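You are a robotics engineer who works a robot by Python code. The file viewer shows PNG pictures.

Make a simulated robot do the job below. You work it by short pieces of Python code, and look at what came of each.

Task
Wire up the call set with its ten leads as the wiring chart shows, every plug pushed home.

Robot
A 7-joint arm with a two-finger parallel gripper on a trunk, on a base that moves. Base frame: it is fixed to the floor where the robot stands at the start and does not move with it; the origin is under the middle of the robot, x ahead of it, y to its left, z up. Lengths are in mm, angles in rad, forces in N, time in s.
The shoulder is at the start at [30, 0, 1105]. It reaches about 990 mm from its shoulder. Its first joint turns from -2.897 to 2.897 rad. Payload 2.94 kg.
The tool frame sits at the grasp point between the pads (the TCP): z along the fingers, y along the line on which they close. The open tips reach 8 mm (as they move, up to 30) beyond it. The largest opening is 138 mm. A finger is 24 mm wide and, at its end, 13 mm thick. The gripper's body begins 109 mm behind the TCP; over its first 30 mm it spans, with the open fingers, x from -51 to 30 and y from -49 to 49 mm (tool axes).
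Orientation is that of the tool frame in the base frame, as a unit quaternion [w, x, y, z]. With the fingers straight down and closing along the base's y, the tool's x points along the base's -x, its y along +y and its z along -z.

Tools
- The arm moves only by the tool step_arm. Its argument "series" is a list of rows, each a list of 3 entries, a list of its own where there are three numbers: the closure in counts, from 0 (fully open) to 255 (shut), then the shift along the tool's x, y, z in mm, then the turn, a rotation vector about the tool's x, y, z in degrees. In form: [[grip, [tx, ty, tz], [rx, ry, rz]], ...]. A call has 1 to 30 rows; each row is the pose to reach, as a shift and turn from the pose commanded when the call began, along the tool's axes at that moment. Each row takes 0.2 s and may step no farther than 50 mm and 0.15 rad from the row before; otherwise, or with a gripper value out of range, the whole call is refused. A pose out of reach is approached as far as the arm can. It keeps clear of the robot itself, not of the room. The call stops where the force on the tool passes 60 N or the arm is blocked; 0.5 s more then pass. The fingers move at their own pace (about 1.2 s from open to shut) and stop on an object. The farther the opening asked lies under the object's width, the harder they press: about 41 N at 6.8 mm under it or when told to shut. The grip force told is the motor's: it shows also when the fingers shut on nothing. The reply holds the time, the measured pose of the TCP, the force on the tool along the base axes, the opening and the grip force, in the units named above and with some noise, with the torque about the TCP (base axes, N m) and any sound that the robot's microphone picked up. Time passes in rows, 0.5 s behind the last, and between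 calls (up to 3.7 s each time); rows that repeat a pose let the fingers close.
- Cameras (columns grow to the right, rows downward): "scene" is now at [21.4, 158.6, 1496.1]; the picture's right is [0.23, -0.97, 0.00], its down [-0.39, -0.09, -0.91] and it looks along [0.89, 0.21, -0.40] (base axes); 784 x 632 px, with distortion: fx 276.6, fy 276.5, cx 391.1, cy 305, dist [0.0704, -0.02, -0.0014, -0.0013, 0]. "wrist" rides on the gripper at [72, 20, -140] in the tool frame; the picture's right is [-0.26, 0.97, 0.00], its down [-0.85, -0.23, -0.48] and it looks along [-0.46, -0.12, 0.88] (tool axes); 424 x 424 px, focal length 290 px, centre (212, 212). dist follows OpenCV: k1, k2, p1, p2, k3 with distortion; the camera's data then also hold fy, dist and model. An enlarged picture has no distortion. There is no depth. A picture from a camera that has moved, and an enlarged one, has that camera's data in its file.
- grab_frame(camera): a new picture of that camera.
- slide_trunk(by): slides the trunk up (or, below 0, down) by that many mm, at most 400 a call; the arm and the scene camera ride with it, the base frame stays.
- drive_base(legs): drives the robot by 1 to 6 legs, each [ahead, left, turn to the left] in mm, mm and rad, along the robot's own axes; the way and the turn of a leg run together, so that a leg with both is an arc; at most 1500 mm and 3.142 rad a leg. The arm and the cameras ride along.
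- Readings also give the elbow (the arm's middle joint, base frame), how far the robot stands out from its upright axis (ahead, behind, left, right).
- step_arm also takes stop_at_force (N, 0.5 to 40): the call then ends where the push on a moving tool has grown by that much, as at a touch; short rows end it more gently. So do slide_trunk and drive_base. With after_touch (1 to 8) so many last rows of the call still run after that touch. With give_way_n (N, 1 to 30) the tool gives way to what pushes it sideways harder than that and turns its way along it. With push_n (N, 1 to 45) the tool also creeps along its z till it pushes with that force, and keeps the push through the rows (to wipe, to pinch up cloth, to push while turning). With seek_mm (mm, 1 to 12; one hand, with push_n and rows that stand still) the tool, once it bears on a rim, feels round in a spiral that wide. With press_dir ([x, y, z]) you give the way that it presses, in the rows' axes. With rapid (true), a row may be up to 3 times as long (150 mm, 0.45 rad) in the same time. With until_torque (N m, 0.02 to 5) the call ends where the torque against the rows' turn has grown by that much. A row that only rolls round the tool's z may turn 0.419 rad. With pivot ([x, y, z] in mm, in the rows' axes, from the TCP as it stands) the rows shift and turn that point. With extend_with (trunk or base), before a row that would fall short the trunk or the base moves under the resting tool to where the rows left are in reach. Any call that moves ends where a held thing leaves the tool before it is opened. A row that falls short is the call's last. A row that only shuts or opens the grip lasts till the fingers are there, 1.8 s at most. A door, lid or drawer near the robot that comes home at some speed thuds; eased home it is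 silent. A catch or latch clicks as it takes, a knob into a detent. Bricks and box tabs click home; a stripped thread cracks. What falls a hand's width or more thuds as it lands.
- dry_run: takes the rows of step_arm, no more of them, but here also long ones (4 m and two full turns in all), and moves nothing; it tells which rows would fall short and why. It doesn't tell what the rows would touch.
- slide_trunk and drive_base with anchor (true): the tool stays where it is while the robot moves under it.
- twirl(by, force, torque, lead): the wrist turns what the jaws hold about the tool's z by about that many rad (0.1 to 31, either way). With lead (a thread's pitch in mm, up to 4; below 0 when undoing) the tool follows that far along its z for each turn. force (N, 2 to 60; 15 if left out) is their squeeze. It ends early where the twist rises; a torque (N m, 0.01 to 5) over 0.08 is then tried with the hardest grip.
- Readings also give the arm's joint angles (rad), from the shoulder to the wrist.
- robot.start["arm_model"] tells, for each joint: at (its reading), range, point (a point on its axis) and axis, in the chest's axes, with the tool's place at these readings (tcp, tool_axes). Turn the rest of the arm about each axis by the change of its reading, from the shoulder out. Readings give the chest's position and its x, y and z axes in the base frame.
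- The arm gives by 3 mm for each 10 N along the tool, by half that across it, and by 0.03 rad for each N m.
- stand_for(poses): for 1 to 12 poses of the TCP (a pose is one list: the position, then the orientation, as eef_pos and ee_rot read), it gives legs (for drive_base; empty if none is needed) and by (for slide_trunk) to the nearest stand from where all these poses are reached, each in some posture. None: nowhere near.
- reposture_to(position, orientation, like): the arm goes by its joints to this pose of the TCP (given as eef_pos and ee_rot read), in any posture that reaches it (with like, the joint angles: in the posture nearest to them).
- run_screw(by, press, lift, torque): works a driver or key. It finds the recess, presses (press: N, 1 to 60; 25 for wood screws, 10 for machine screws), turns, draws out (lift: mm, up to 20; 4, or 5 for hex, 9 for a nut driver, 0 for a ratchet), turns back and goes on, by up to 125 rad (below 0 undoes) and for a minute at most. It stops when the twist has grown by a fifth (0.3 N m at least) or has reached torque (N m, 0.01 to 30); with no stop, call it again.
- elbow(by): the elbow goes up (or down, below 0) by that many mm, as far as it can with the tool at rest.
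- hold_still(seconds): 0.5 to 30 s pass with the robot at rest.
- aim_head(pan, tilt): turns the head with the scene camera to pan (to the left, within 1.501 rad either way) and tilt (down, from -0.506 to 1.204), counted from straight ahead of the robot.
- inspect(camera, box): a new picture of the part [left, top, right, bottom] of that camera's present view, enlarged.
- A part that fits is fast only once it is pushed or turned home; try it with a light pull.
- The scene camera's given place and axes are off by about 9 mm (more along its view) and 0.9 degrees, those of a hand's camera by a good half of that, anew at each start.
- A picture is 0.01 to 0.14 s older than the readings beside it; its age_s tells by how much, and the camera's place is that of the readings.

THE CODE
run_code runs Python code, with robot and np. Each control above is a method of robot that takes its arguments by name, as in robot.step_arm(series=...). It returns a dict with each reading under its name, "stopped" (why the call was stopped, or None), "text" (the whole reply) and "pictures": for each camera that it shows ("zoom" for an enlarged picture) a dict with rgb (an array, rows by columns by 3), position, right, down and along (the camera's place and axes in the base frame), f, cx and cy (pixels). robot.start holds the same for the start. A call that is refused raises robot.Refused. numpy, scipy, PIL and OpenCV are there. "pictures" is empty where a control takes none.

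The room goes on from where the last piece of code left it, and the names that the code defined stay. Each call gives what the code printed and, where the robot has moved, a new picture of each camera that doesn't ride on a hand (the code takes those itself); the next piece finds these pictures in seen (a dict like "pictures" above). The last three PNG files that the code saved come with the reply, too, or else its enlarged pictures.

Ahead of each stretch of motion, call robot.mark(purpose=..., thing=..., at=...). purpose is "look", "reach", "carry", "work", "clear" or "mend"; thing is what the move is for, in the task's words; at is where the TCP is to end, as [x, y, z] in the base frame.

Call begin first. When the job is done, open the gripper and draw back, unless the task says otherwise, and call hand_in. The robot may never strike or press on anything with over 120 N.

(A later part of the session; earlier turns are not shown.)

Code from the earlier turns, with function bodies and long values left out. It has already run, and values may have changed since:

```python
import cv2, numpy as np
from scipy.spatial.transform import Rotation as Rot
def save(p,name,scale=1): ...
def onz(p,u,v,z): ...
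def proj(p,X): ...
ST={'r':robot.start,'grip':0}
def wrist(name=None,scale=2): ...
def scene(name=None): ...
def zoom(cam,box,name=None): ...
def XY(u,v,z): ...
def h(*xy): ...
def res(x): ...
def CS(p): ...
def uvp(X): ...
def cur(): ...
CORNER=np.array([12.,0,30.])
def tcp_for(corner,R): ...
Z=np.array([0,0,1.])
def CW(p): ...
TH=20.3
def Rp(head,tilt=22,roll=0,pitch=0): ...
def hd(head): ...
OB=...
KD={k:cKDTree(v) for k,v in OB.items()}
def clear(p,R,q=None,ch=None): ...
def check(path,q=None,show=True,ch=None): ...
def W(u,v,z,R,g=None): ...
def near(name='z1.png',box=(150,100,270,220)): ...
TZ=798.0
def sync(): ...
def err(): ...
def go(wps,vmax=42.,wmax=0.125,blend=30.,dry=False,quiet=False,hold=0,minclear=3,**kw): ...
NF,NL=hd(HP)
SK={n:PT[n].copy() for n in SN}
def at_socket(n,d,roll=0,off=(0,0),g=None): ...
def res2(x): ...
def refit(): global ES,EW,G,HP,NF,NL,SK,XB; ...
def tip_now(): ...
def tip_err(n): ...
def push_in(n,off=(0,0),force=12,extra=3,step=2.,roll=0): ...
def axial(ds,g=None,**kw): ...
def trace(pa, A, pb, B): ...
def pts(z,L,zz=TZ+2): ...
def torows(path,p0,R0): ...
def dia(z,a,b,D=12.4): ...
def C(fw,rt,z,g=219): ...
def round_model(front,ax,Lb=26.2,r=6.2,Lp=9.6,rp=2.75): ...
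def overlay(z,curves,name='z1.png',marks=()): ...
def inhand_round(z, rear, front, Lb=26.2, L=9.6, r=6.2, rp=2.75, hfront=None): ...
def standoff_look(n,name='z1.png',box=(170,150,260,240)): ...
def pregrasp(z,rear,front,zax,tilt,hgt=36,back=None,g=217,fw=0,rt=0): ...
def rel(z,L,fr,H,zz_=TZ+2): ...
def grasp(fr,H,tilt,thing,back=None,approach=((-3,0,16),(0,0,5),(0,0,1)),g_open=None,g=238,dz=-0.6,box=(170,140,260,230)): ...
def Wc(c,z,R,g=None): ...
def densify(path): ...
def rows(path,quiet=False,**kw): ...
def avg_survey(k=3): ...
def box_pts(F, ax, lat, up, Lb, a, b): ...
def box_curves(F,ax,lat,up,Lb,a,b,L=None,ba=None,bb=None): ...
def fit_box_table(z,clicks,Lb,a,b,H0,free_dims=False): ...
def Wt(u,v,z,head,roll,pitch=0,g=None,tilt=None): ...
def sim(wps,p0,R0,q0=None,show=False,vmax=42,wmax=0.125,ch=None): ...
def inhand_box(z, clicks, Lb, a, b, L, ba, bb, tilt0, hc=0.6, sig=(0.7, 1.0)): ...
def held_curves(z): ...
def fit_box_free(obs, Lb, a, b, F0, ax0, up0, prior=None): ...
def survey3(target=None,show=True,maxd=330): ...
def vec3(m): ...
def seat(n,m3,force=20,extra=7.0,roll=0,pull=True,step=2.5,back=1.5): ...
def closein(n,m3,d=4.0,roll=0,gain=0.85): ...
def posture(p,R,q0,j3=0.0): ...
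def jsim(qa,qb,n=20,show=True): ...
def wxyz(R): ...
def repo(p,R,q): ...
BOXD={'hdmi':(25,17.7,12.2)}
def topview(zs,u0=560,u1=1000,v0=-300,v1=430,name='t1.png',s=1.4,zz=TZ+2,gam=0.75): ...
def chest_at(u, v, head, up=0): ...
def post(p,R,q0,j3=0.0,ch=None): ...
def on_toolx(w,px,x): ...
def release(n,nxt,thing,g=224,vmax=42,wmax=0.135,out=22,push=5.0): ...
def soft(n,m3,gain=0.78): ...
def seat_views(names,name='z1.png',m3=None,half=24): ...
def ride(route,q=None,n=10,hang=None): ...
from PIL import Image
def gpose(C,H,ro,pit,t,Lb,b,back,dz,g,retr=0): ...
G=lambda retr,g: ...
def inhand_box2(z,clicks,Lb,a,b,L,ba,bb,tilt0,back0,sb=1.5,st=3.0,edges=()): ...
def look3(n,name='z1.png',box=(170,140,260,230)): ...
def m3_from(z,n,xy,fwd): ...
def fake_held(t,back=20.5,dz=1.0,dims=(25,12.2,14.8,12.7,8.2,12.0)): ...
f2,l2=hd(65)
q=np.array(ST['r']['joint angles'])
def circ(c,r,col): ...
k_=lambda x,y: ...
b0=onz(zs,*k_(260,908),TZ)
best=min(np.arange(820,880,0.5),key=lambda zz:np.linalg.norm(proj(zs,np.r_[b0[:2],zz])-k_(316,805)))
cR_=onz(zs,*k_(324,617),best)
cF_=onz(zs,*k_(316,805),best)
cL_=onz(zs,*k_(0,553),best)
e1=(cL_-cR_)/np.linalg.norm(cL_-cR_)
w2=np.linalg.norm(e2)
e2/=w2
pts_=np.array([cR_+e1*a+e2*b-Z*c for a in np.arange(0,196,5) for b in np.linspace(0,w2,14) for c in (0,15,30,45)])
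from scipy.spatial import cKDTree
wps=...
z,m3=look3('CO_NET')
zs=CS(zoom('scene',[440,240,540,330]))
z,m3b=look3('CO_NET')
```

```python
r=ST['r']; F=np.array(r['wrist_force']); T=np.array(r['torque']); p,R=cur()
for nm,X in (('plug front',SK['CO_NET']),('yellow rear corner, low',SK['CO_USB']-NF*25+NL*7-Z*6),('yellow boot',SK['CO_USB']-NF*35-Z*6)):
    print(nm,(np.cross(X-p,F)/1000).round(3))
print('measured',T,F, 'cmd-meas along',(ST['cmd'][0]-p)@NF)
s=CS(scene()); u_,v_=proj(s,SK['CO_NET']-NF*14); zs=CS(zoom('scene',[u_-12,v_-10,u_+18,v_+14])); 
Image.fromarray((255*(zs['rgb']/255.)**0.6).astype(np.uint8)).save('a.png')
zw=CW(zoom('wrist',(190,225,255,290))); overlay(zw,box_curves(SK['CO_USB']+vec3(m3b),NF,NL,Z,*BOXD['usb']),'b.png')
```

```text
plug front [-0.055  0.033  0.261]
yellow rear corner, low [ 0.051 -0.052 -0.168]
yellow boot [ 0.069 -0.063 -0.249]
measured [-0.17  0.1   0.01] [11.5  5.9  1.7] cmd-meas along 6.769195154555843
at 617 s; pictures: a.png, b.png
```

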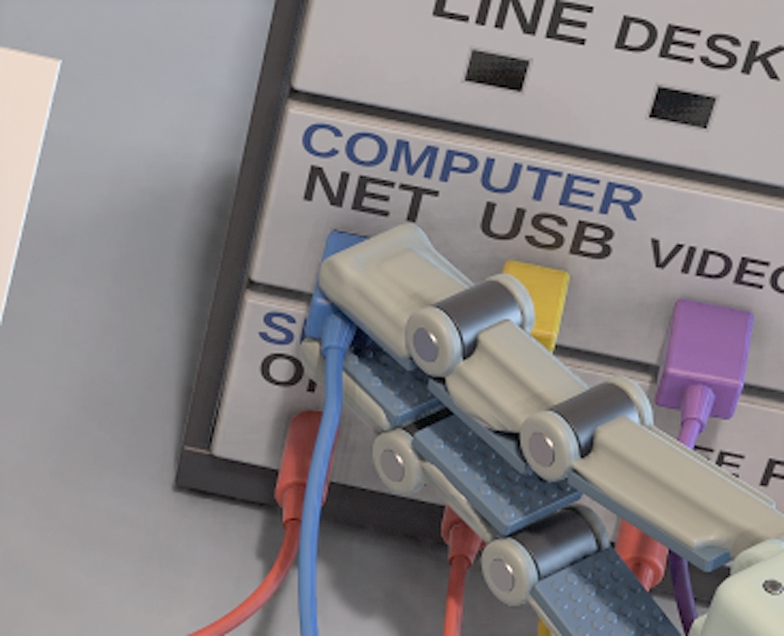

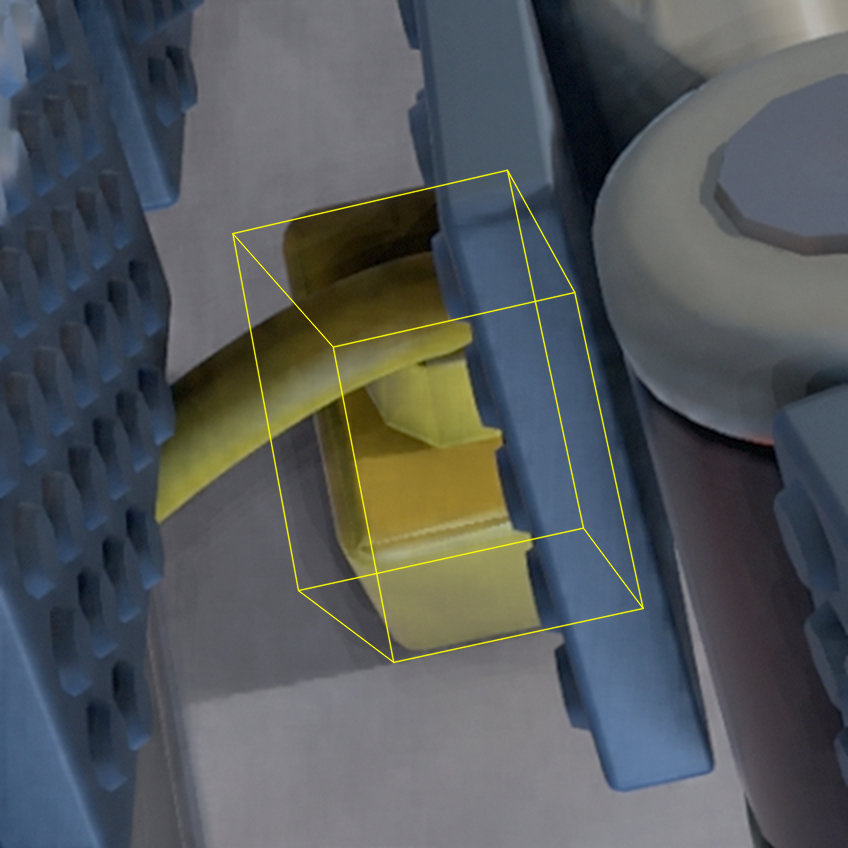

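```python
pc,Rc=ST['cmd']; pm,Rm=cur(); p1=pc-NF*5.8; p2=p1-NF*12+NL*8
path=[(pc-NF*3.5,Rc,255),(p1,Rc,255),(p1,Rc,222),(p1-NF*7+NL*3,Rc,222),(p2,Rc,222),(p2,Rc,222)]
print(check(path)[0]['block'])
robot.mark(purpose='mend',thing='grip the blue plug further back, clear of the yellow cable',at=list(p2))
r=rows(path); print(err(),tip_err('CO_NET'))
m3=survey3(); z=CW(zoom('wrist',(170,140,260,230))); overlay(z,box_curves(SK['CO_NET']+vec3(m3),NF,NL,Z,*BOXD['rj']),'z1.png')
zw=CW(zoom('wrist',(185,225,255,295))); overlay(zw,box_curves(SK['CO_USB']+vec3(m3),NF,NL,Z,*BOXD['usb']),'b.png')
p,R=cur(); c=p+R.apply(CORNER); fc=p+R.apply(CORNER+[-24,0,0]); S_=SK['CO_NET']+vec3(m3)
print('corner out,left,up',[round(float(x),1) for x in (-(c-S_)@NF,(c-S_)@NL,(c-S_)[2])],'front corner',[round(float(x),1) for x in (-(fc-S_)@NF,(fc-S_)@NL)])
```

```text
rows 6 clear {'stack': (22, 'finger', 0), 'block': (8, 'j6', 4), 'red': (43, 'cam', 4), 'yel': (33, 'cam', 4), 'table': (43, 'j6', 0)} limit margin 0.48 ikerr 0.000 q end [ 0.33  1.56  0.28  1.19  1.89  1.17 -1.31] elbow [1007.6   15.8 1195.6]
(8, 'j6', 4)
t 618.8 F uvz [ 1.3 -0.4 -0.6] T [0.03, 0.0, 0.03] open 17.4 gf 0.1 J [0.335, 1.555, 0.279, 1.204, 1.89, 1.171, -1.306] stopped None
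(array([-0.5,  0.8, -0.7]), array([ 0.17, -0.15,  0.44])) [0.49 7.86 0.1 ]
panel offset fwd,left,up [-0.3  -0.09  0.59] {'SW_LINE': 0.1, 'SW_DESK': 0.1}
corner out,left,up [33.7, 15.5, -0.3] front corner [15.8, -0.5]
at 619 s; pictures: scene, z1.png, b.png
```

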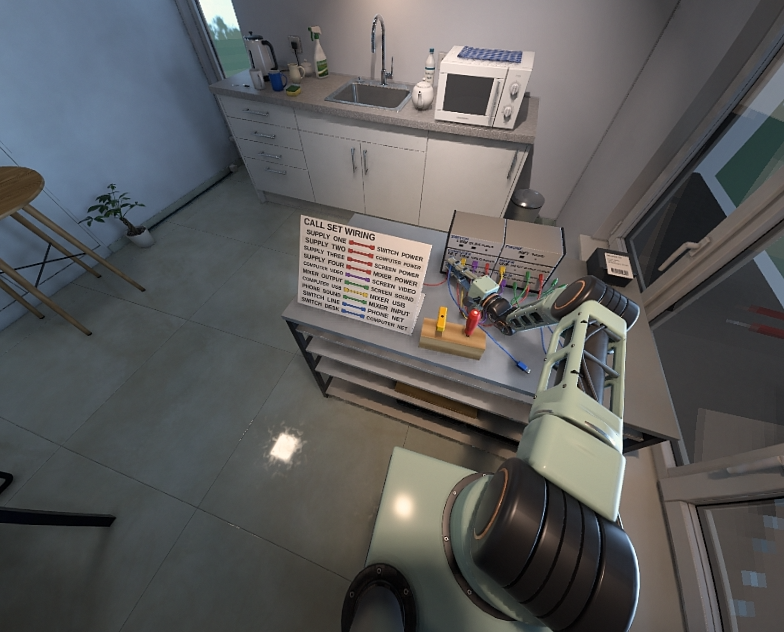

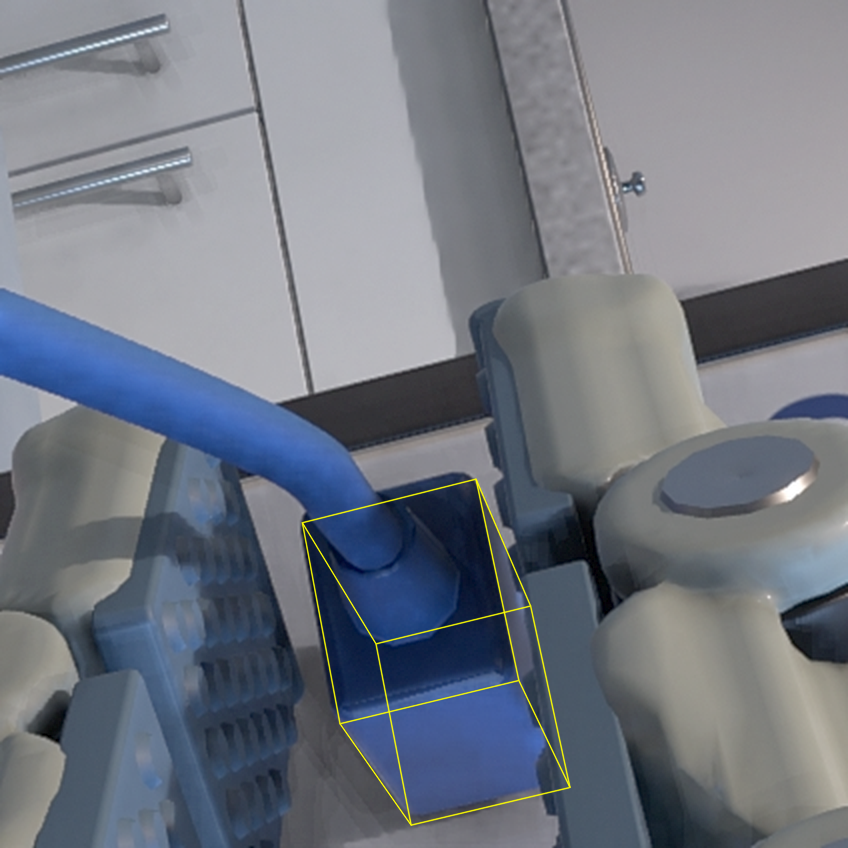

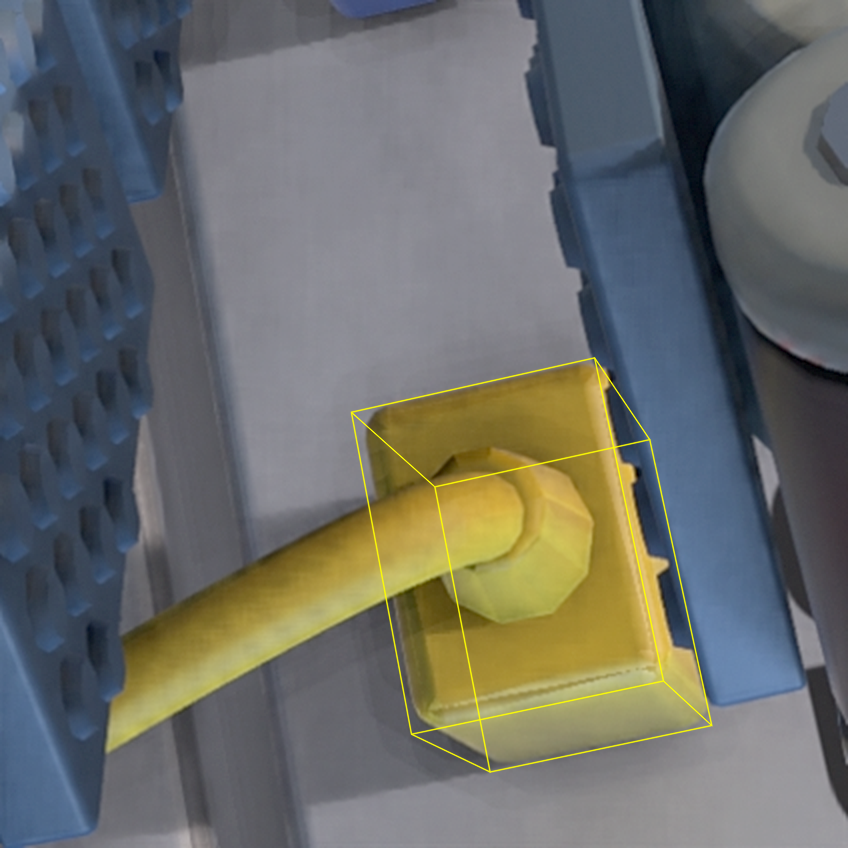

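```python
pc,Rc=ST['cmd']; p0=cur()[0]
robot.mark(purpose='work',thing='push the plug home in CO_NET',at=list(p0+NF*2.5))
r=rows([(pc,Rc,255)]*2+[(pc+NF*d,Rc,255) for d in (2.5,5,7.5,10,10)],stop_at_force=22)
print('moved',round(float((cur()[0]-p0)@NF),2),'snap' in r['text'])
m3=survey3(); z=CW(zoom('wrist',(170,140,260,230))); overlay(z,box_curves(SK['CO_NET']+vec3(m3),NF,NL,Z,*BOXD['rj']),'z1.png')
```

```text
t 620.8 F uvz [16.1  1.9  3.9] T [-0.06, 0.07, 0.12] open 12.6 gf 40.5 J [0.332, 1.567, 0.276, 1.171, 1.876, 1.173, -1.281] stopped None
   >> heard: snap
moved 1.43 True
panel offset fwd,left,up [-0.62 -0.05  0.69] {'SW_LINE': 0.08, 'SW_DESK': 0.08}
at 621 s; pictures: scene, z1.png
```

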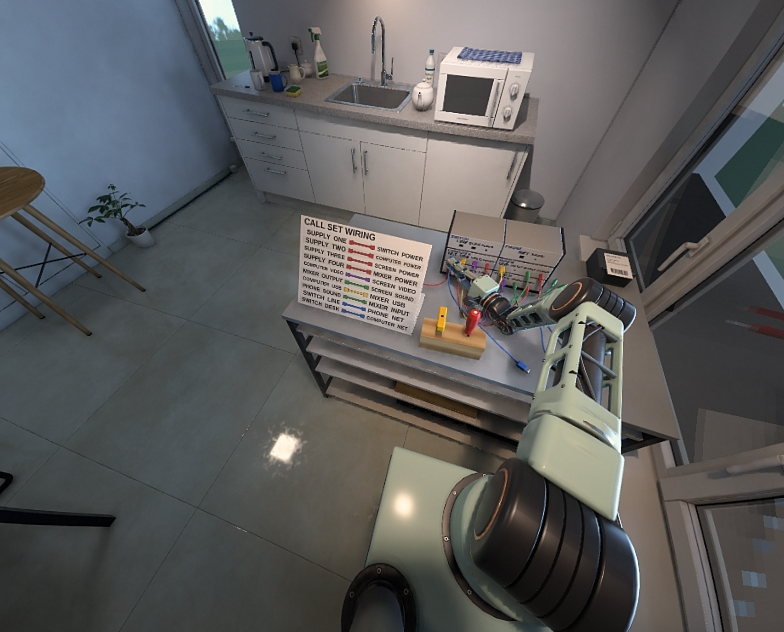

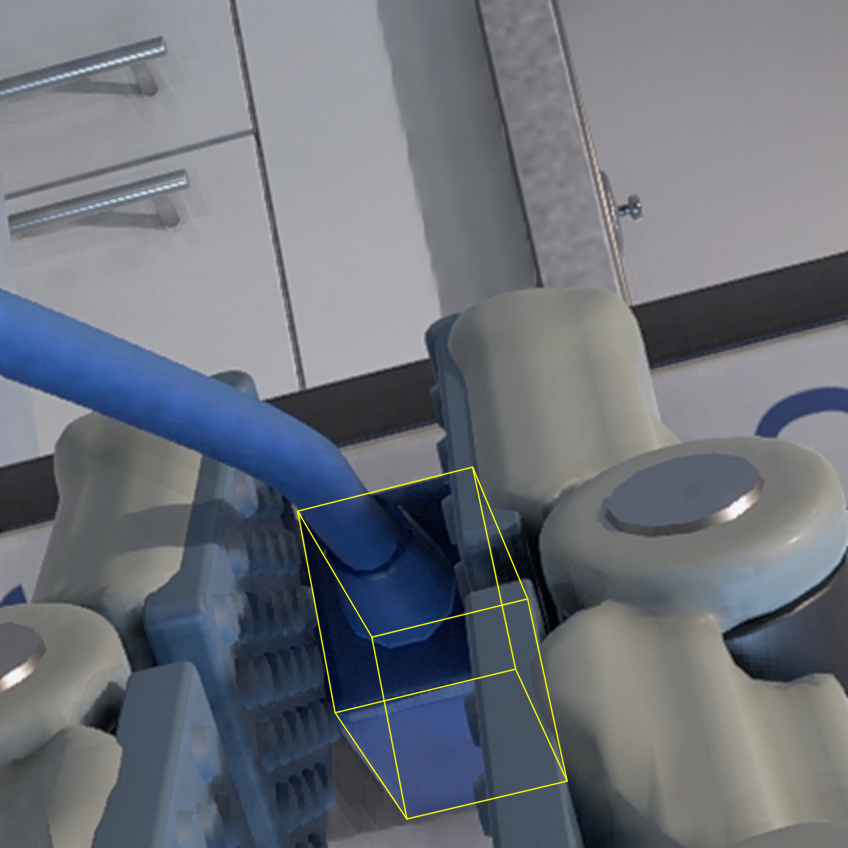

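```python
robot.mark(purpose='work',thing='light pull on the plug in CO_NET',at=list(pc-NF*0.5))
p0=cur()[0]; r=rows([(pc+NF*d,Rc,255) for d in (4,0,-0.6,-0.6)]); print('force along',round(float(np.array(r['wrist_force'])@NF),1),'moved',round(float((cur()[0]-p0)@NF),2))
zs=CS(zoom('scene',[508,354,538,378])); save(zs,'a.png')
```

```text
t 621.7 F uvz [-6.6 -2.   0.2] T [0.02, -0.03, -0.01] open 12.6 gf 40.5 J [0.323, 1.55, 0.262, 1.203, 1.909, 1.18, -1.302] stopped None
force along 6.7 moved -0.7
at 622 s; pictures: scene, a.png
```

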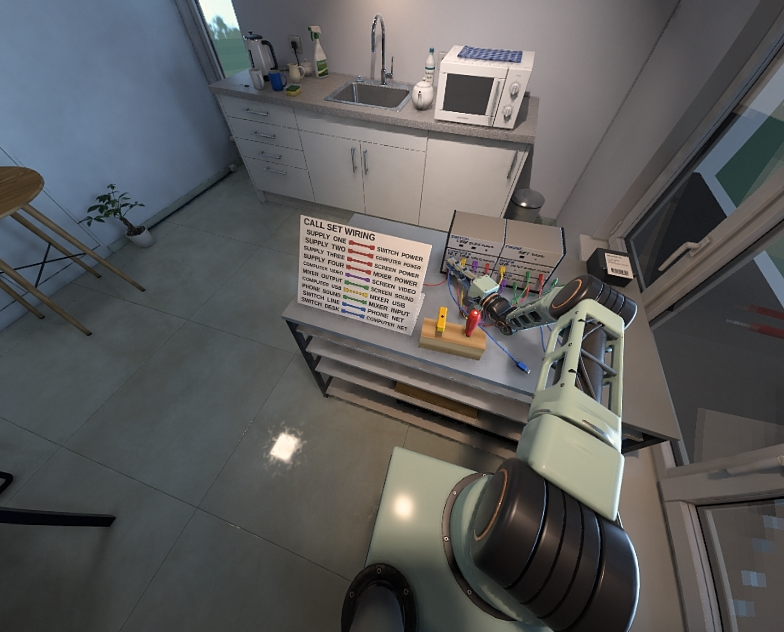

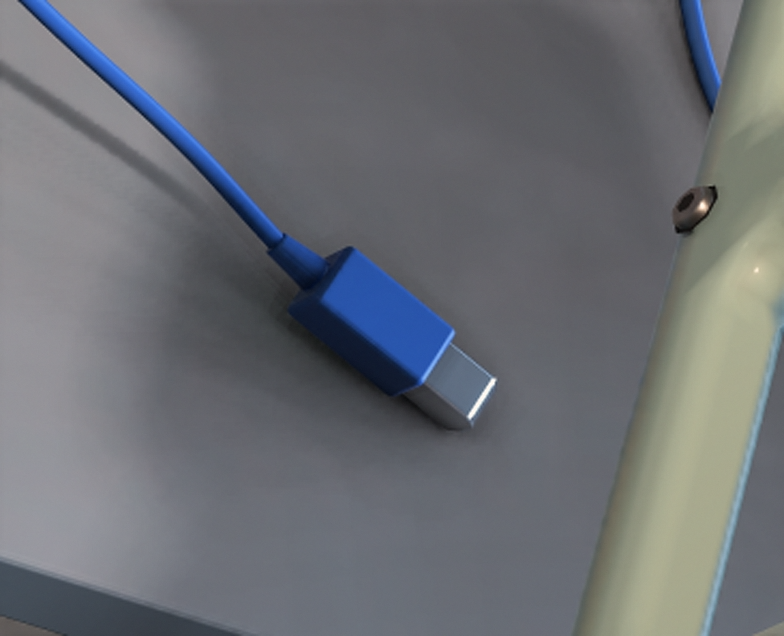

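```python
c2={'rtl':(352,245),'rtr':(322,303),'ftl':(456,333),'ftr':(424,389),'rbr':(287,313),'fbr':(392,398)}
for a_,b_ in ((12.2,14.6),(14.6,12.2)):
    m=fit_box_free([(zs,c2)],25,a_,b_,XY(935,55,806),f2,Z)
    e=Rot.from_matrix(np.c_[m[1],m[2],m[3]]).as_euler('ZYX',degrees=True); print('head',round(e[0]-TH,1),'pitch',round(-e[1],1),'roll',round(e[2],1))
o=zs['position']; FB=o+(m[0]-o)*(o[2]-(TZ+7.0))/(o[2]-m[0][2]); print(uvp(FB)); HBb=e[0]-TH
fB_,lB_=hd(HBb); R=Rp(HBb,22,0,-8); c=FB-fB_*25; c[2]=TZ+38; preB=(tcp_for(c,R),R,208)
nxt=[W(664,-228,945,Rp(183,42,88),218),W(740,-90,985,Rp(172,36,50),214),W(860,40,950,Rp(125,20,10),210),W(912,48,890,Rp(85,14,0),208),preB]
pc,Rc=ST['cmd']; print(sim(nxt,pc-Rc.apply([0,0,16]),Rc,show=3)); c[2]=TZ; print(clear(tcp_for(c,R),R))
```

```text
front [928.2  46.5 818.4] ax [ 0.33  0.92 -0.22] up [0.25 0.14 0.96] rms 3.6
head 70.5 pitch -12.8 roll 10.9
front [924.2  48.3 812.3] ax [ 0.31  0.91 -0.26] up [0.19 0.21 0.96] rms 1.7
head 71.3 pitch -15.3 roll 6.6
[919.6  50.8 805. ]
0 [ 0.37  1.48  0.24  1.31  1.89  1.21 -1.33] elbow [1008.   29. 1225.] wrist [840.  -3. 918.]
3 [ 0.43  1.14  0.14  1.67  1.89  1.09 -1.45] elbow [1035.   44. 1346.] wrist [ 880.   49. 1030.]
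6 [ 0.4   0.83  0.01  1.93  1.87  0.89 -1.56] elbow [1084.   25. 1444.] wrist [ 927.   75. 1133.]
9 [ 0.32  0.63 -0.06  2.1   1.96  0.56 -1.48] elbow [1124.   -9. 1496.] wrist [ 961.   51. 1190.]
12 [ 0.27  0.52 -0.02  2.15  1.88  0.15 -1.22] elbow [1151.  -27. 1520.] wrist [ 967.   17. 1224.]
15 [ 0.55  0.56  0.39  2.11  1.97 -0.38 -1.18] elbow [1156.   20. 1513.] wrist [ 950.  -10. 1230.]
18 [ 0.5   0.65  0.37  2.03  2.15 -0.55 -1.  ] elbow [1128.   22. 1491.] wrist [ 926.  -19. 1207.]
21 [ 0.45  0.79  0.33  1.93  2.29 -0.65 -0.79] elbow [1094.   23. 1456.] wrist [ 901.  -20. 1165.]
{'n': 24, 'lim': 0.42, 'dq': 0.31, 'tot': 8.1, 'em': 0.0, 'cl': {'block': (35, 'j6', 0), 'red': (10, 'cam', 2), 'yel': (41, 'cam', 0)}, 'q': array([ 0.39,  0.87,  0.29,  1.88,  2.31, -0.64, -0.63]), 'elbow': array([1071.,   14., 1432.])}
{'chart': (205, 'cam'), 'stack': (221, 'cam'), 'block': (61, 'cam'), 'red': (35, 'cam'), 'yel': (111, 'cam'), 'printer': (418, 'palm'), 'window': (391, 'palm'), 'table': (27, 'finger')}
at 622 s; pictures: none, as the robot has not moved
```

```python
R=Rp(HBb,22,4,-13); c=FB-fB_*25; c[2]=TZ+40; preB=(tcp_for(c,R),R,208)
for nxt in ([W(660,-232,940,Rp(183,40,86),218),W(668,-185,1005,Rp(176,22,45),214),W(720,-90,1010,Rp(155,6,2),210),W(850,25,945,Rp(108,5,0),208),W(908,34,875,Rp(76,8,2),208),preB],):
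    print(sim(nxt,pc-Rc.apply([0,0,16]),Rc,show=2))
c[2]=TZ+2; print(clear(tcp_for(c,R),R))
```

```text
0 [ 0.36  1.47  0.23  1.3   1.88  1.21 -1.32] elbow [1007.   27. 1227.] wrist [835.  -1. 922.]
2 [ 0.35  1.25  0.15  1.43  1.79  1.11 -1.26] elbow [1016.   23. 1305.] wrist [ 824.   25. 1010.]
4 [ 0.28  1.07  0.05  1.48  1.64  0.97 -1.13] elbow [1030.   -2. 1368.] wrist [ 808.   28. 1097.]
6 [ 0.17  0.93 -0.08  1.46  1.41  0.88 -0.92] elbow [1048.  -36. 1412.] wrist [ 790.   16. 1179.]
8 [ 0.03  0.85 -0.23  1.45  1.17  0.83 -0.63] elbow [1064.  -73. 1438.] wrist [ 782.   -6. 1239.]
10 [-0.13  0.83 -0.41  1.4   0.92  0.85 -0.3 ] elbow [1073. -113. 1445.] wrist [ 773.  -35. 1278.]
12 [-0.27  0.87 -0.59  1.31  0.71  0.96 -0.01] elbow [1072. -149. 1434.] wrist [ 756.  -68. 1304.]
14 [-0.34  0.91 -0.7   1.3   0.61  1.03  0.19] elbow [1073. -169. 1426.] wrist [ 756.  -78. 1304.]
16 [-0.37  0.87 -0.76  1.49  0.65  0.95  0.32] elbow [1083. -173. 1437.] wrist [ 791.  -49. 1285.]
18 [-0.38  0.86 -0.81  1.64  0.69  0.88  0.44] elbow [1086. -173. 1442.] wrist [ 825.  -18. 1265.]
20 [-0.38  0.87 -0.85  1.76  0.75  0.83  0.56] elbow [1085. -172. 1440.] wrist [ 856.    9. 1243.]
22 [-0.42  0.91 -0.87  1.86  0.84  0.75  0.73] elbow [1082. -186. 1430.] wrist [ 883.    6. 1212.]
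24 [-0.44  0.96 -0.86  1.94  0.95  0.68  0.89] elbow [1076. -198. 1413.] wrist [ 907.    2. 1178.]
26 [-0.45  1.03 -0.81  1.97  1.06  0.58  0.97] elbow [1066. -208. 1390.] wrist [ 919.  -13. 1138.]
{'n': 27, 'lim': 0.59, 'dq': 0.17, 'tot': 9.3, 'em': 0.0, 'cl': {'block': (40, 'j6', 0), 'red': (30, 'cam', 0), 'yel': (44, 'cam', 0)}, 'q': array([-0.45,  1.03, -0.81,  1.97,  1.06,  0.58,  0.97]), 'elbow': array([1066., -208., 1390.])}
{'chart': (217, 'cam'), 'stack': (236, 'cam'), 'block': (75, 'cam'), 'red': (39, 'cam'), 'yel': (123, 'cam'), 'printer': (425, 'finger'), 'window': (381, 'palm'), 'table': (27, 'finger')}
at 622 s; pictures: none, as the robot has not moved
```

```python
r=release('CO_NET',nxt,'free end of the first blue lead',g=222,push=6.0,out=12)
zw=near('z1.png',(160,95,255,190)); w=wrist('b.png')
zs=CS(zoom('scene',[435,235,535,320])); save(zs,'a.png')
```

```text
rows 33 clear {'stack': (30, 'finger', 0), 'block': (9, 'j6', 2), 'red': (29, 'cam', 5), 'yel': (31, 'cam', 5), 'table': (44, 'j6', 0)} limit margin 0.50 ikerr 0.000 q end [-0.45  1.03 -0.81  1.97  1.06  0.58  0.97] elbow [1066.5 -208.1 1390.2]
t 629.2 F uvz [-0.1 -0.5 -1.6] T [-0.01, 0.01, -0.02] open 25.6 gf 0.1 J [-0.468, 1.038, -0.827, 1.965, 1.065, 0.604, 0.974] stopped None
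(array([ 0.7, -0.2, -0.6]), array([ 0.37, -0.03, -0.2 ]))
at 629 s; pictures: scene, z1.png, b.png, a.png
```

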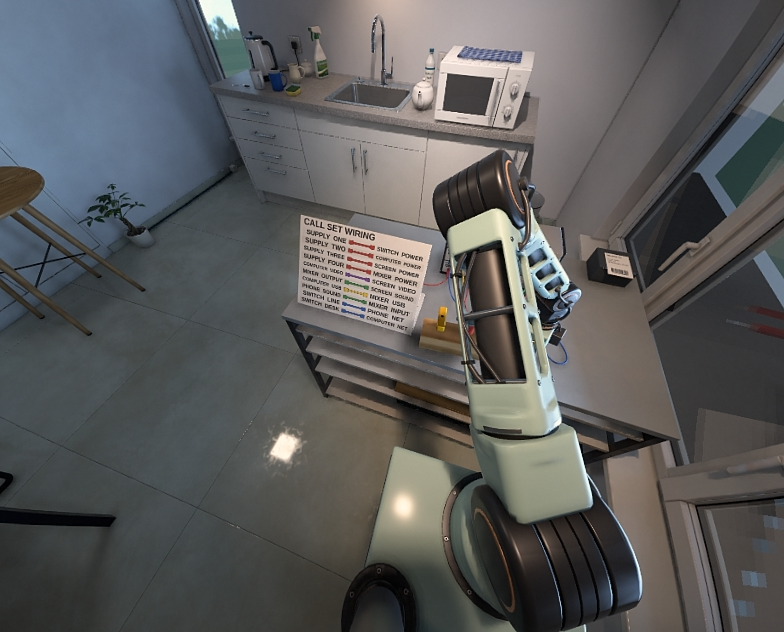

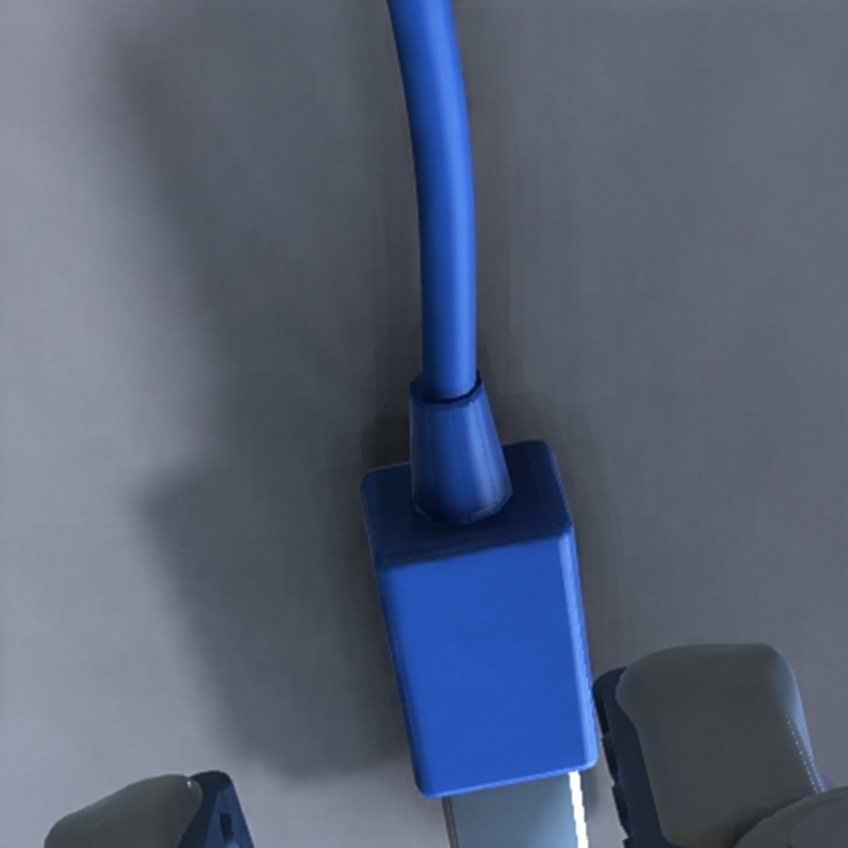

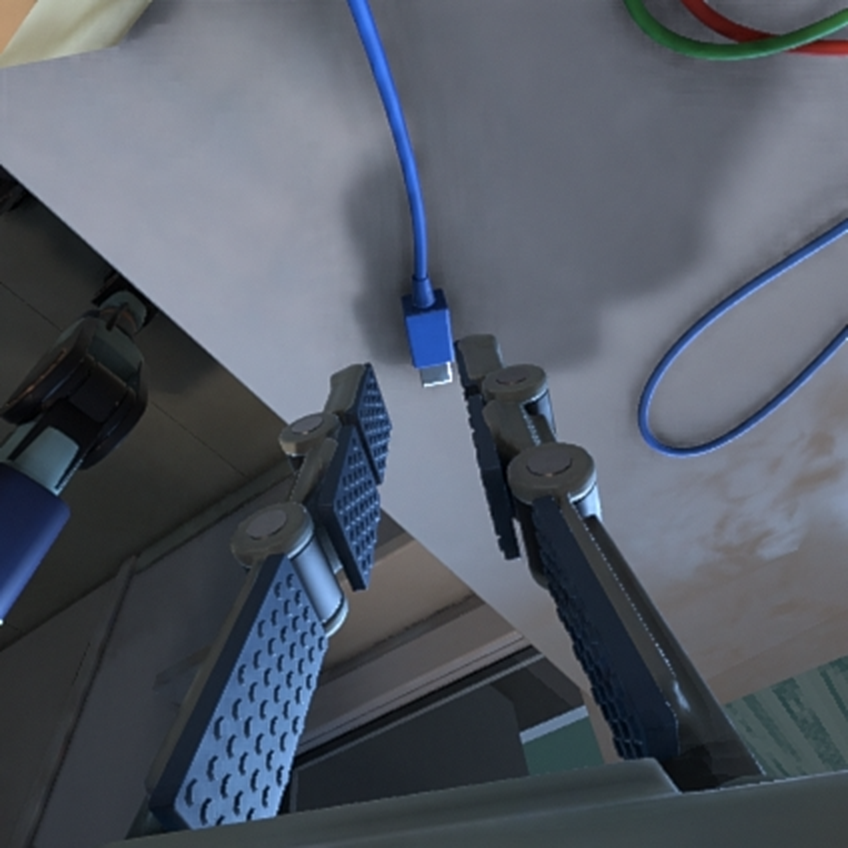

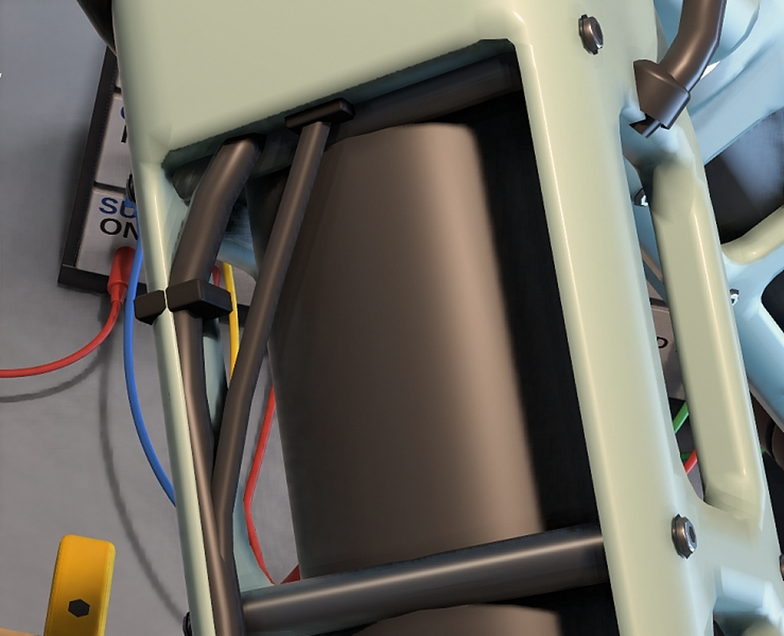

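```python
cw={'rtr':h(378,570),'rtl':h(576,530),'ftr':h(420,801),'ftl':h(599,767),'rbr':h(359,473),'rbl':h(550,436)}
m=fit_box_free([(zw,cw)],25,14.6,12.2,FB,fB_*0.97-Z*0.22,Z)
def settle(z,m,L,ba,bb):
    o=z['position']; low=min(min(v[2] for v in box_pts(*m).values()),min(v[2] for v in box_pts(m[0]+m[1]*(L-1),m[1],m[2],m[3],L-1,ba,bb).values()))
    k=(o[2]-TZ)/(o[2]-low); F=o+(m[0]-o)*k; e=Rot.from_matrix(np.c_[m[1],m[2],m[3]]).as_euler('ZYX',degrees=True)
    print('k %.3f'%k,'front',uvp(F),'head %.1f pitch %.1f roll %.1f'%(e[0]-TH,-e[1],e[2])); return F,e[0]-TH,-e[1],e[2]
FB,HBb,pB,rB=settle(zw,m,12.4,11.5,8.1)
overlay(zw,box_curves(*m,12.4,12,8.1),'z1.png')
```

```text
front [914.6  47.8 806.6] ax [ 0.42  0.87 -0.25] up [0.1  0.23 0.97] rms 1.4
k 1.009 front [915.   48.7 804.9] head 64.1 pitch -14.3 roll -0.7
at 629 s; pictures: z1.png
```

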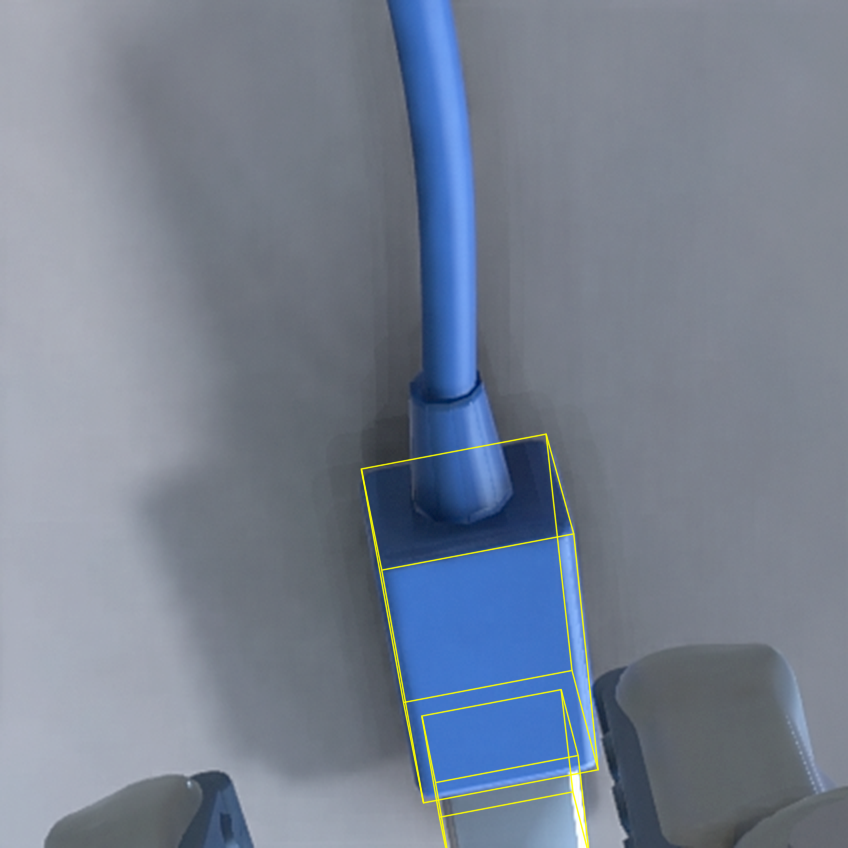

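```python
Cg=FB-m[1]*12.5; pc,Rc=ST['cmd']; pm,Rm=cur(); dp=(pc-pm)*0.8
def G(retr,g,H=HBb): 
    w=gpose(Cg,H,0,pB,23,25,12.2,25.0,0.0,g,retr=retr); return (w[0]+dp,w[1],g)
robot.mark(purpose='reach',thing='free end of the first blue lead',at=list(G(0,0)[0]))
path=[G(26,208,HBb+3),G(15,208),G(5,208),G(1,208),G(0,208)]+[G(0,255)]*3
check(path); print(uvp(path[-1][0]+path[-1][1].apply(CORNER)))
r=rows(path); print(err())
zw=near('z1.png',(170,140,260,230))
```

```text
rows 8 clear {'red': (52, 'cam', 0), 'table': (34, 'finger', 4)} limit margin 0.71 ikerr 0.000 q end [-0.42  1.17 -0.82  1.83  1.05  0.71  1.13] elbow [1047.9 -207.3 1345.2]
[903.2  25.7 805.7]
t 631.4 F uvz [ 0.4  0.6 -0.9] T [0.01, -0.02, 0.04] open 15.6 gf 40.9 J [-0.421, 1.161, -0.819, 1.827, 1.044, 0.712, 1.14] stopped None
   >> mean force: [0.19, -0.17, -0.03]
(array([1. , 1.5, 0.1]), array([ 0.16, -0.17, -0.02]))
at 631 s; pictures: scene, z1.png
```

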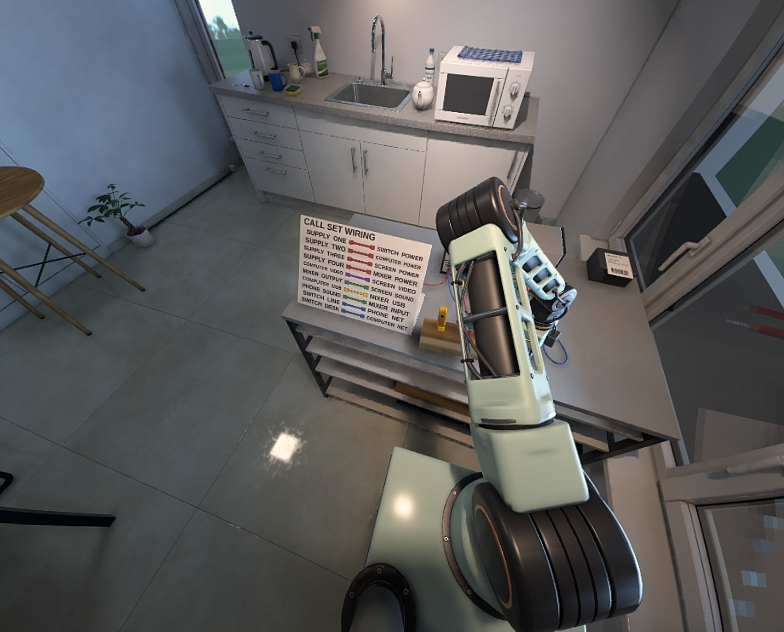

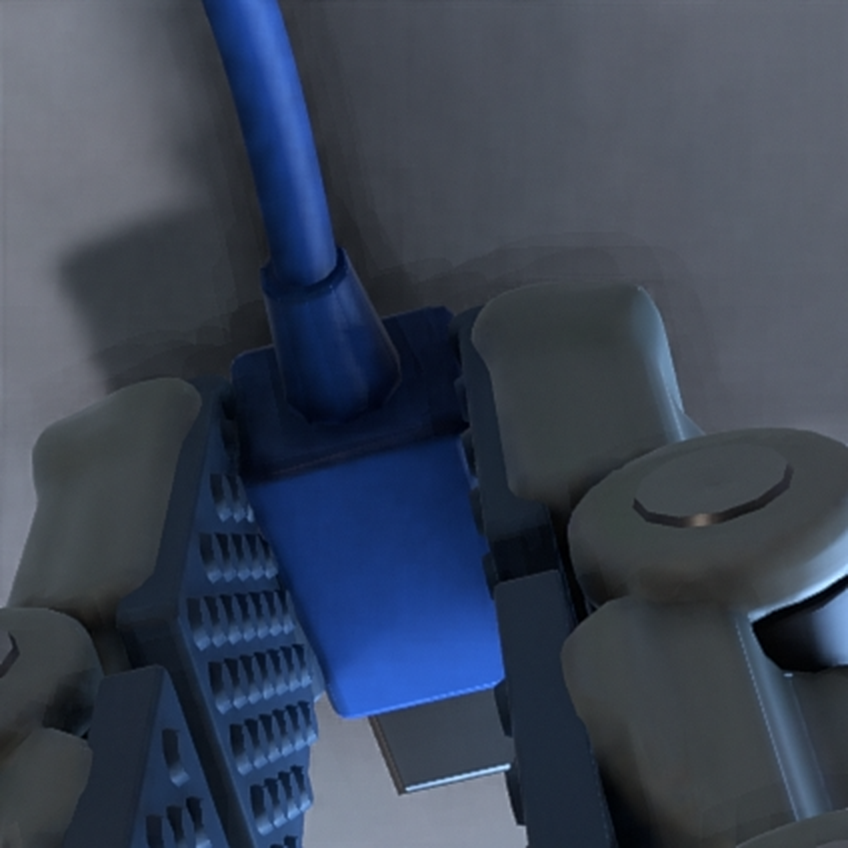

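```python
inhand_box2(zw,{'rtr':(238,483),'rbr':(228,358),'rbl':(449,303),'ftr':(337,721)},25,14.8,12.2,12.4,12.0,8.1,23,23.5,sb=0.8,st=1.5,edges=[('rtr','rtl',(455,428)),('ftr','ftl',(497,686))])
overlay(zw,held_curves(zw),'z1.png')
sync(); t0=uvp(tip_now()); print(t0)
car=[Wt(t0[0]-6,t0[1]-4,t0[2]+55,70,0,-12),Wt(850,30,935,110,0,-8),Wt(740,-50,985,155,0,-3),Wt(665,-160,990,180,0),at_socket('SW_DESK',22,off=(0,16)),at_socket('SW_DESK',9)]
print(sim(car,*ST['cmd'],show=3))
```

```text
front in tool [-12.63   0.13  33.91] tilt 21.5 corner behind front 24.4, above bottom 0.7 res [ 0.3  0.2 -0.1 -1.4 -1.6 -1.4  0.6  0.8 -1.  -0.1  1.1 -1.   0.4]
[920.5  60.5 803. ]
0 [-0.45  1.12 -0.85  1.84  1.01  0.73  1.12] elbow [1056. -210. 1360.] wrist [ 888.   -8. 1126.]
3 [-0.54  0.99 -0.91  1.87  0.86  0.73  0.94] elbow [1086. -224. 1403.] wrist [ 885.  -34. 1186.]
6 [-0.58  0.89 -0.91  1.88  0.75  0.68  0.7 ] elbow [1109. -224. 1434.] wrist [ 883.  -56. 1224.]
9 [-0.59  0.82 -0.85  1.83  0.66  0.62  0.45] elbow [1122. -217. 1454.] wrist [ 872.  -81. 1247.]
12 [-0.53  0.76 -0.75  1.76  0.6   0.58  0.17] elbow [1126. -200. 1467.] wrist [ 856.  -98. 1266.]
15 [-0.47  0.78 -0.6   1.62  0.56  0.56 -0.09] elbow [1115. -191. 1461.] wrist [ 824. -136. 1271.]
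18 [-0.4   0.95 -0.49  1.3   0.55  0.64 -0.2 ] elbow [1075. -194. 1410.] wrist [ 763. -181. 1249.]
{'n': 20, 'lim': 0.69, 'dq': 0.13, 'tot': 4.4, 'em': 0.0, 'cl': {'red': (43, 'cam', 3)}, 'q': array([-0.39,  0.99, -0.48,  1.24,  0.56,  0.65, -0.19]), 'elbow': array([1066., -194., 1396.])}
at 631 s; pictures: z1.png
```

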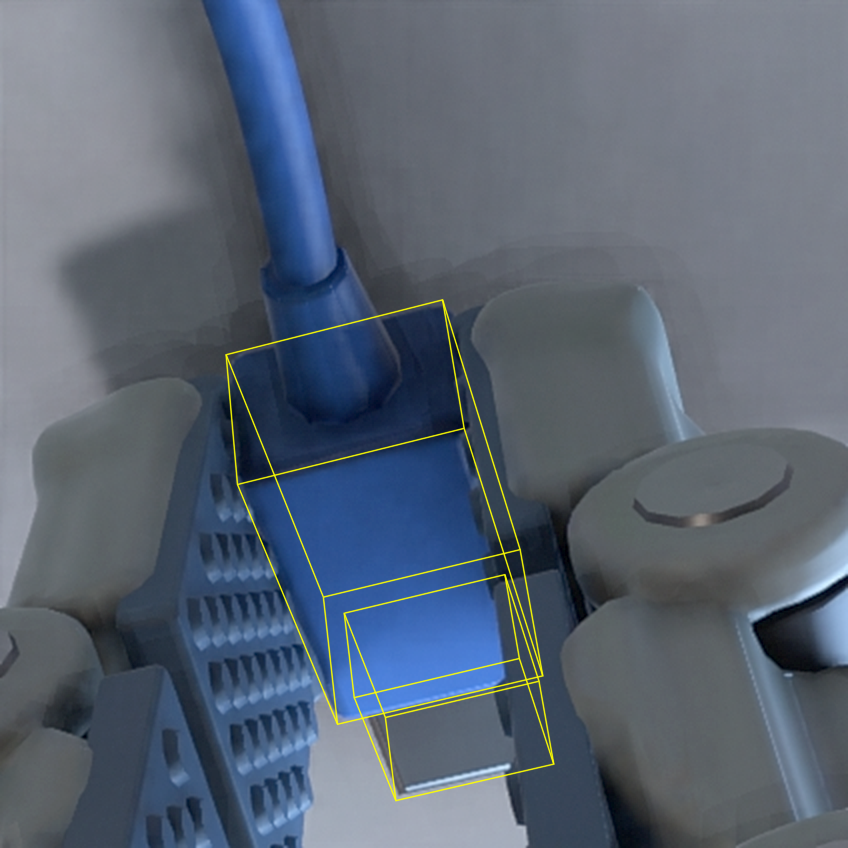

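```python
robot.mark(purpose='carry',thing='blue plug to SWITCH DESK',at=list(car[-1][0]))
r=go(car,wmax=0.13,hold=2); print(err())
z,m3=look3('SW_DESK',box=(170,150,270,250)); w=wrist('b.png')
```

```text
rows 21 clear {'stack': (32, 'finger', 18), 'red': (44, 'cam', 2), 'table': (55, 'finger', 0)} limit margin 0.69 ikerr 0.000 q end [-0.39  0.99 -0.48  1.24  0.56  0.65 -0.19] elbow [1066.1 -193.7 1395.6]
t 635.7 F uvz [ 0.  -0.4  0.8] T [0.01, -0.04, 0.03] open 15.9 gf 41.3 J [-0.384, 0.99, -0.482, 1.248, 0.559, 0.648, -0.188] stopped None
   >> mean force: [-0.9, -0.1, -0.44]
(array([ 0.1, -0.3,  0.6]), array([-0.18,  0.03,  0.23]))
panel offset fwd,left,up [-1.34  0.05 -0.5 ] {'PH_NET': 0.05, 'MI_INPUT': 0.06}
tip vs socket [-7.72  0.31  1.12]
at 636 s; pictures: scene, z1.png, b.png
```

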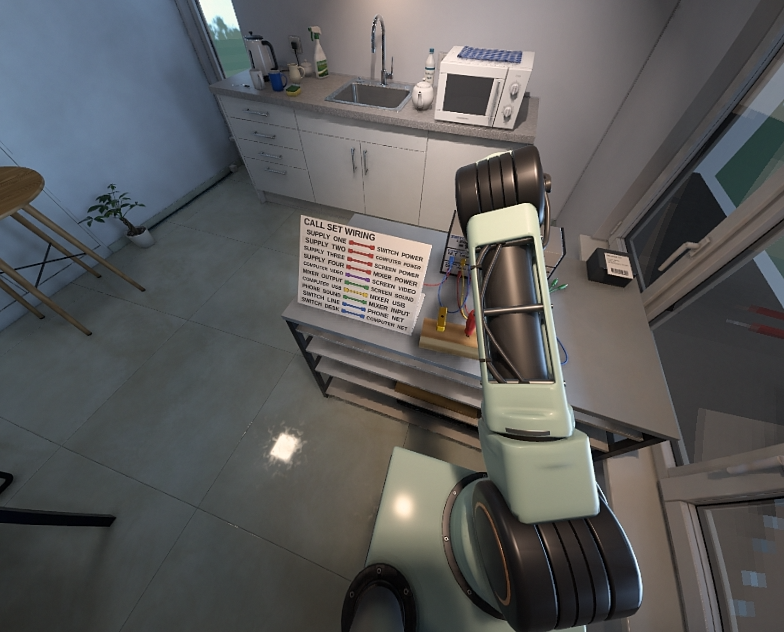

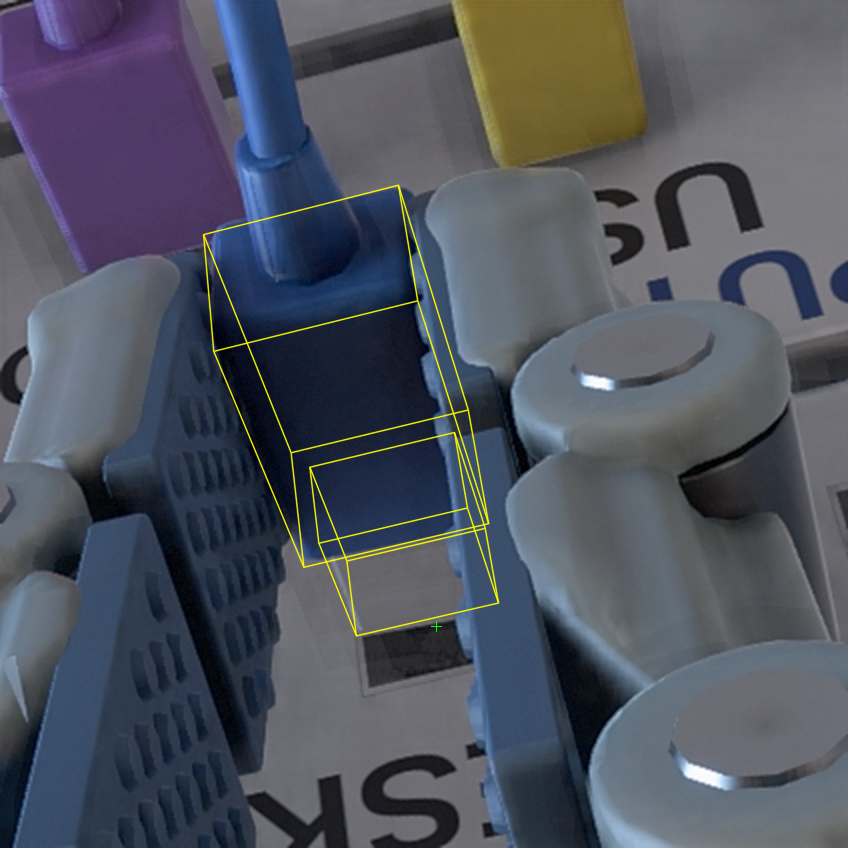

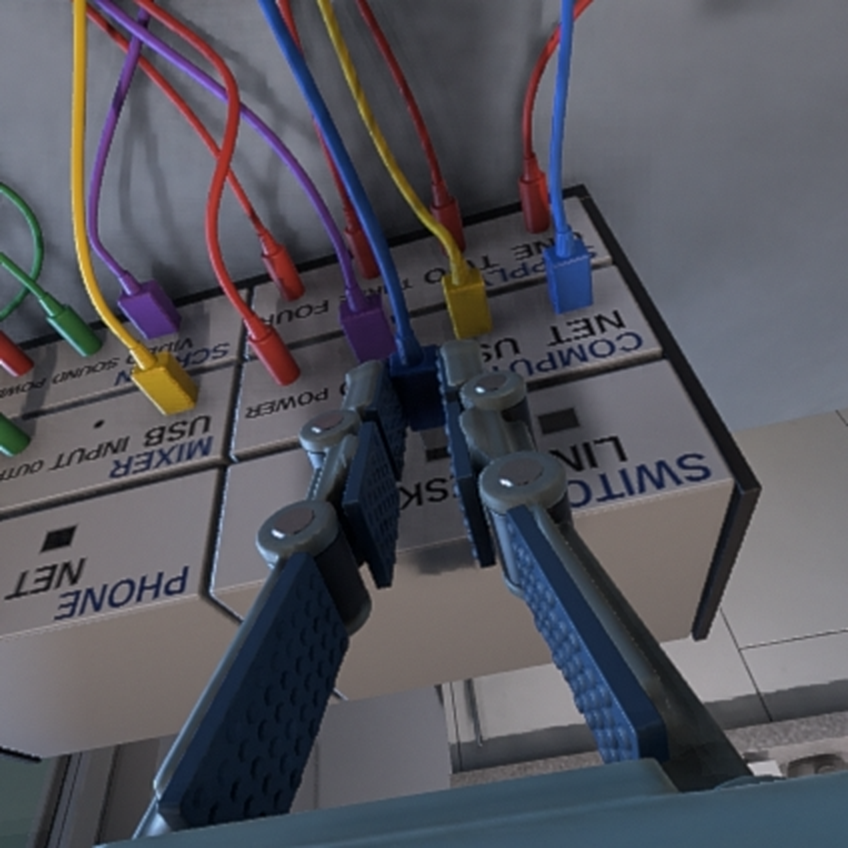

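```python
inhand_box2(z,{'rtr':(216,344),'rbr':(205,232),'rbl':(402,183),'ftr':(304,562)},25,14.8,12.2,12.4,12.0,8.1,21.8,24.2,sb=0.6,st=1.0,edges=[('ftr','ftl',(440,528))])
overlay(z,held_curves(z),'a.png',marks=[SK['SW_DESK']+vec3(m3)]); e=tip_err('SW_DESK')-m3; print(e)
assert np.abs(e[1:]).max()<2
ok=seat('SW_DESK',soft('SW_DESK',m3,0.8),force=24,extra=8.5,back=1.3)
z,m3b=look3('SW_DESK')
```

```text
front in tool [-12.56   0.14  34.67] tilt 21.7 corner behind front 24.5, above bottom 1.4 res [-0.1  0.9  0.1 -0.7 -0.8 -0.8  0.4 -0.3 -0.6  0.6 -0.1  0.5]
[-7.5062  0.3126  0.3275]
t 638.5 F uvz [16.   2.   1.2] T [0.27, -0.43, -0.07] open 15.9 gf 41.1 J [-0.354, 1.07, -0.496, 1.086, 0.538, 0.745, -0.143] stopped None
   >> heard: snap
pushed: tip [12.54 -0.93 -2.15] SNAP
t 639.4 F uvz [ 2.1  0.2 -2.1] T [0.19, -0.23, -0.06] open 15.9 gf 40.8 J [-0.361, 1.049, -0.489, 1.127, 0.543, 0.707, -0.157] stopped None
pulled: tip [13.24 -1.98 -1.73] force along -2.1 
panel offset fwd,left,up [-0.   -1.7  -0.55] {'MI_INPUT': 0.0}
tip vs socket [11.9  -0.17 -1.61]
at 639 s; pictures: scene, a.png, z1.png
```

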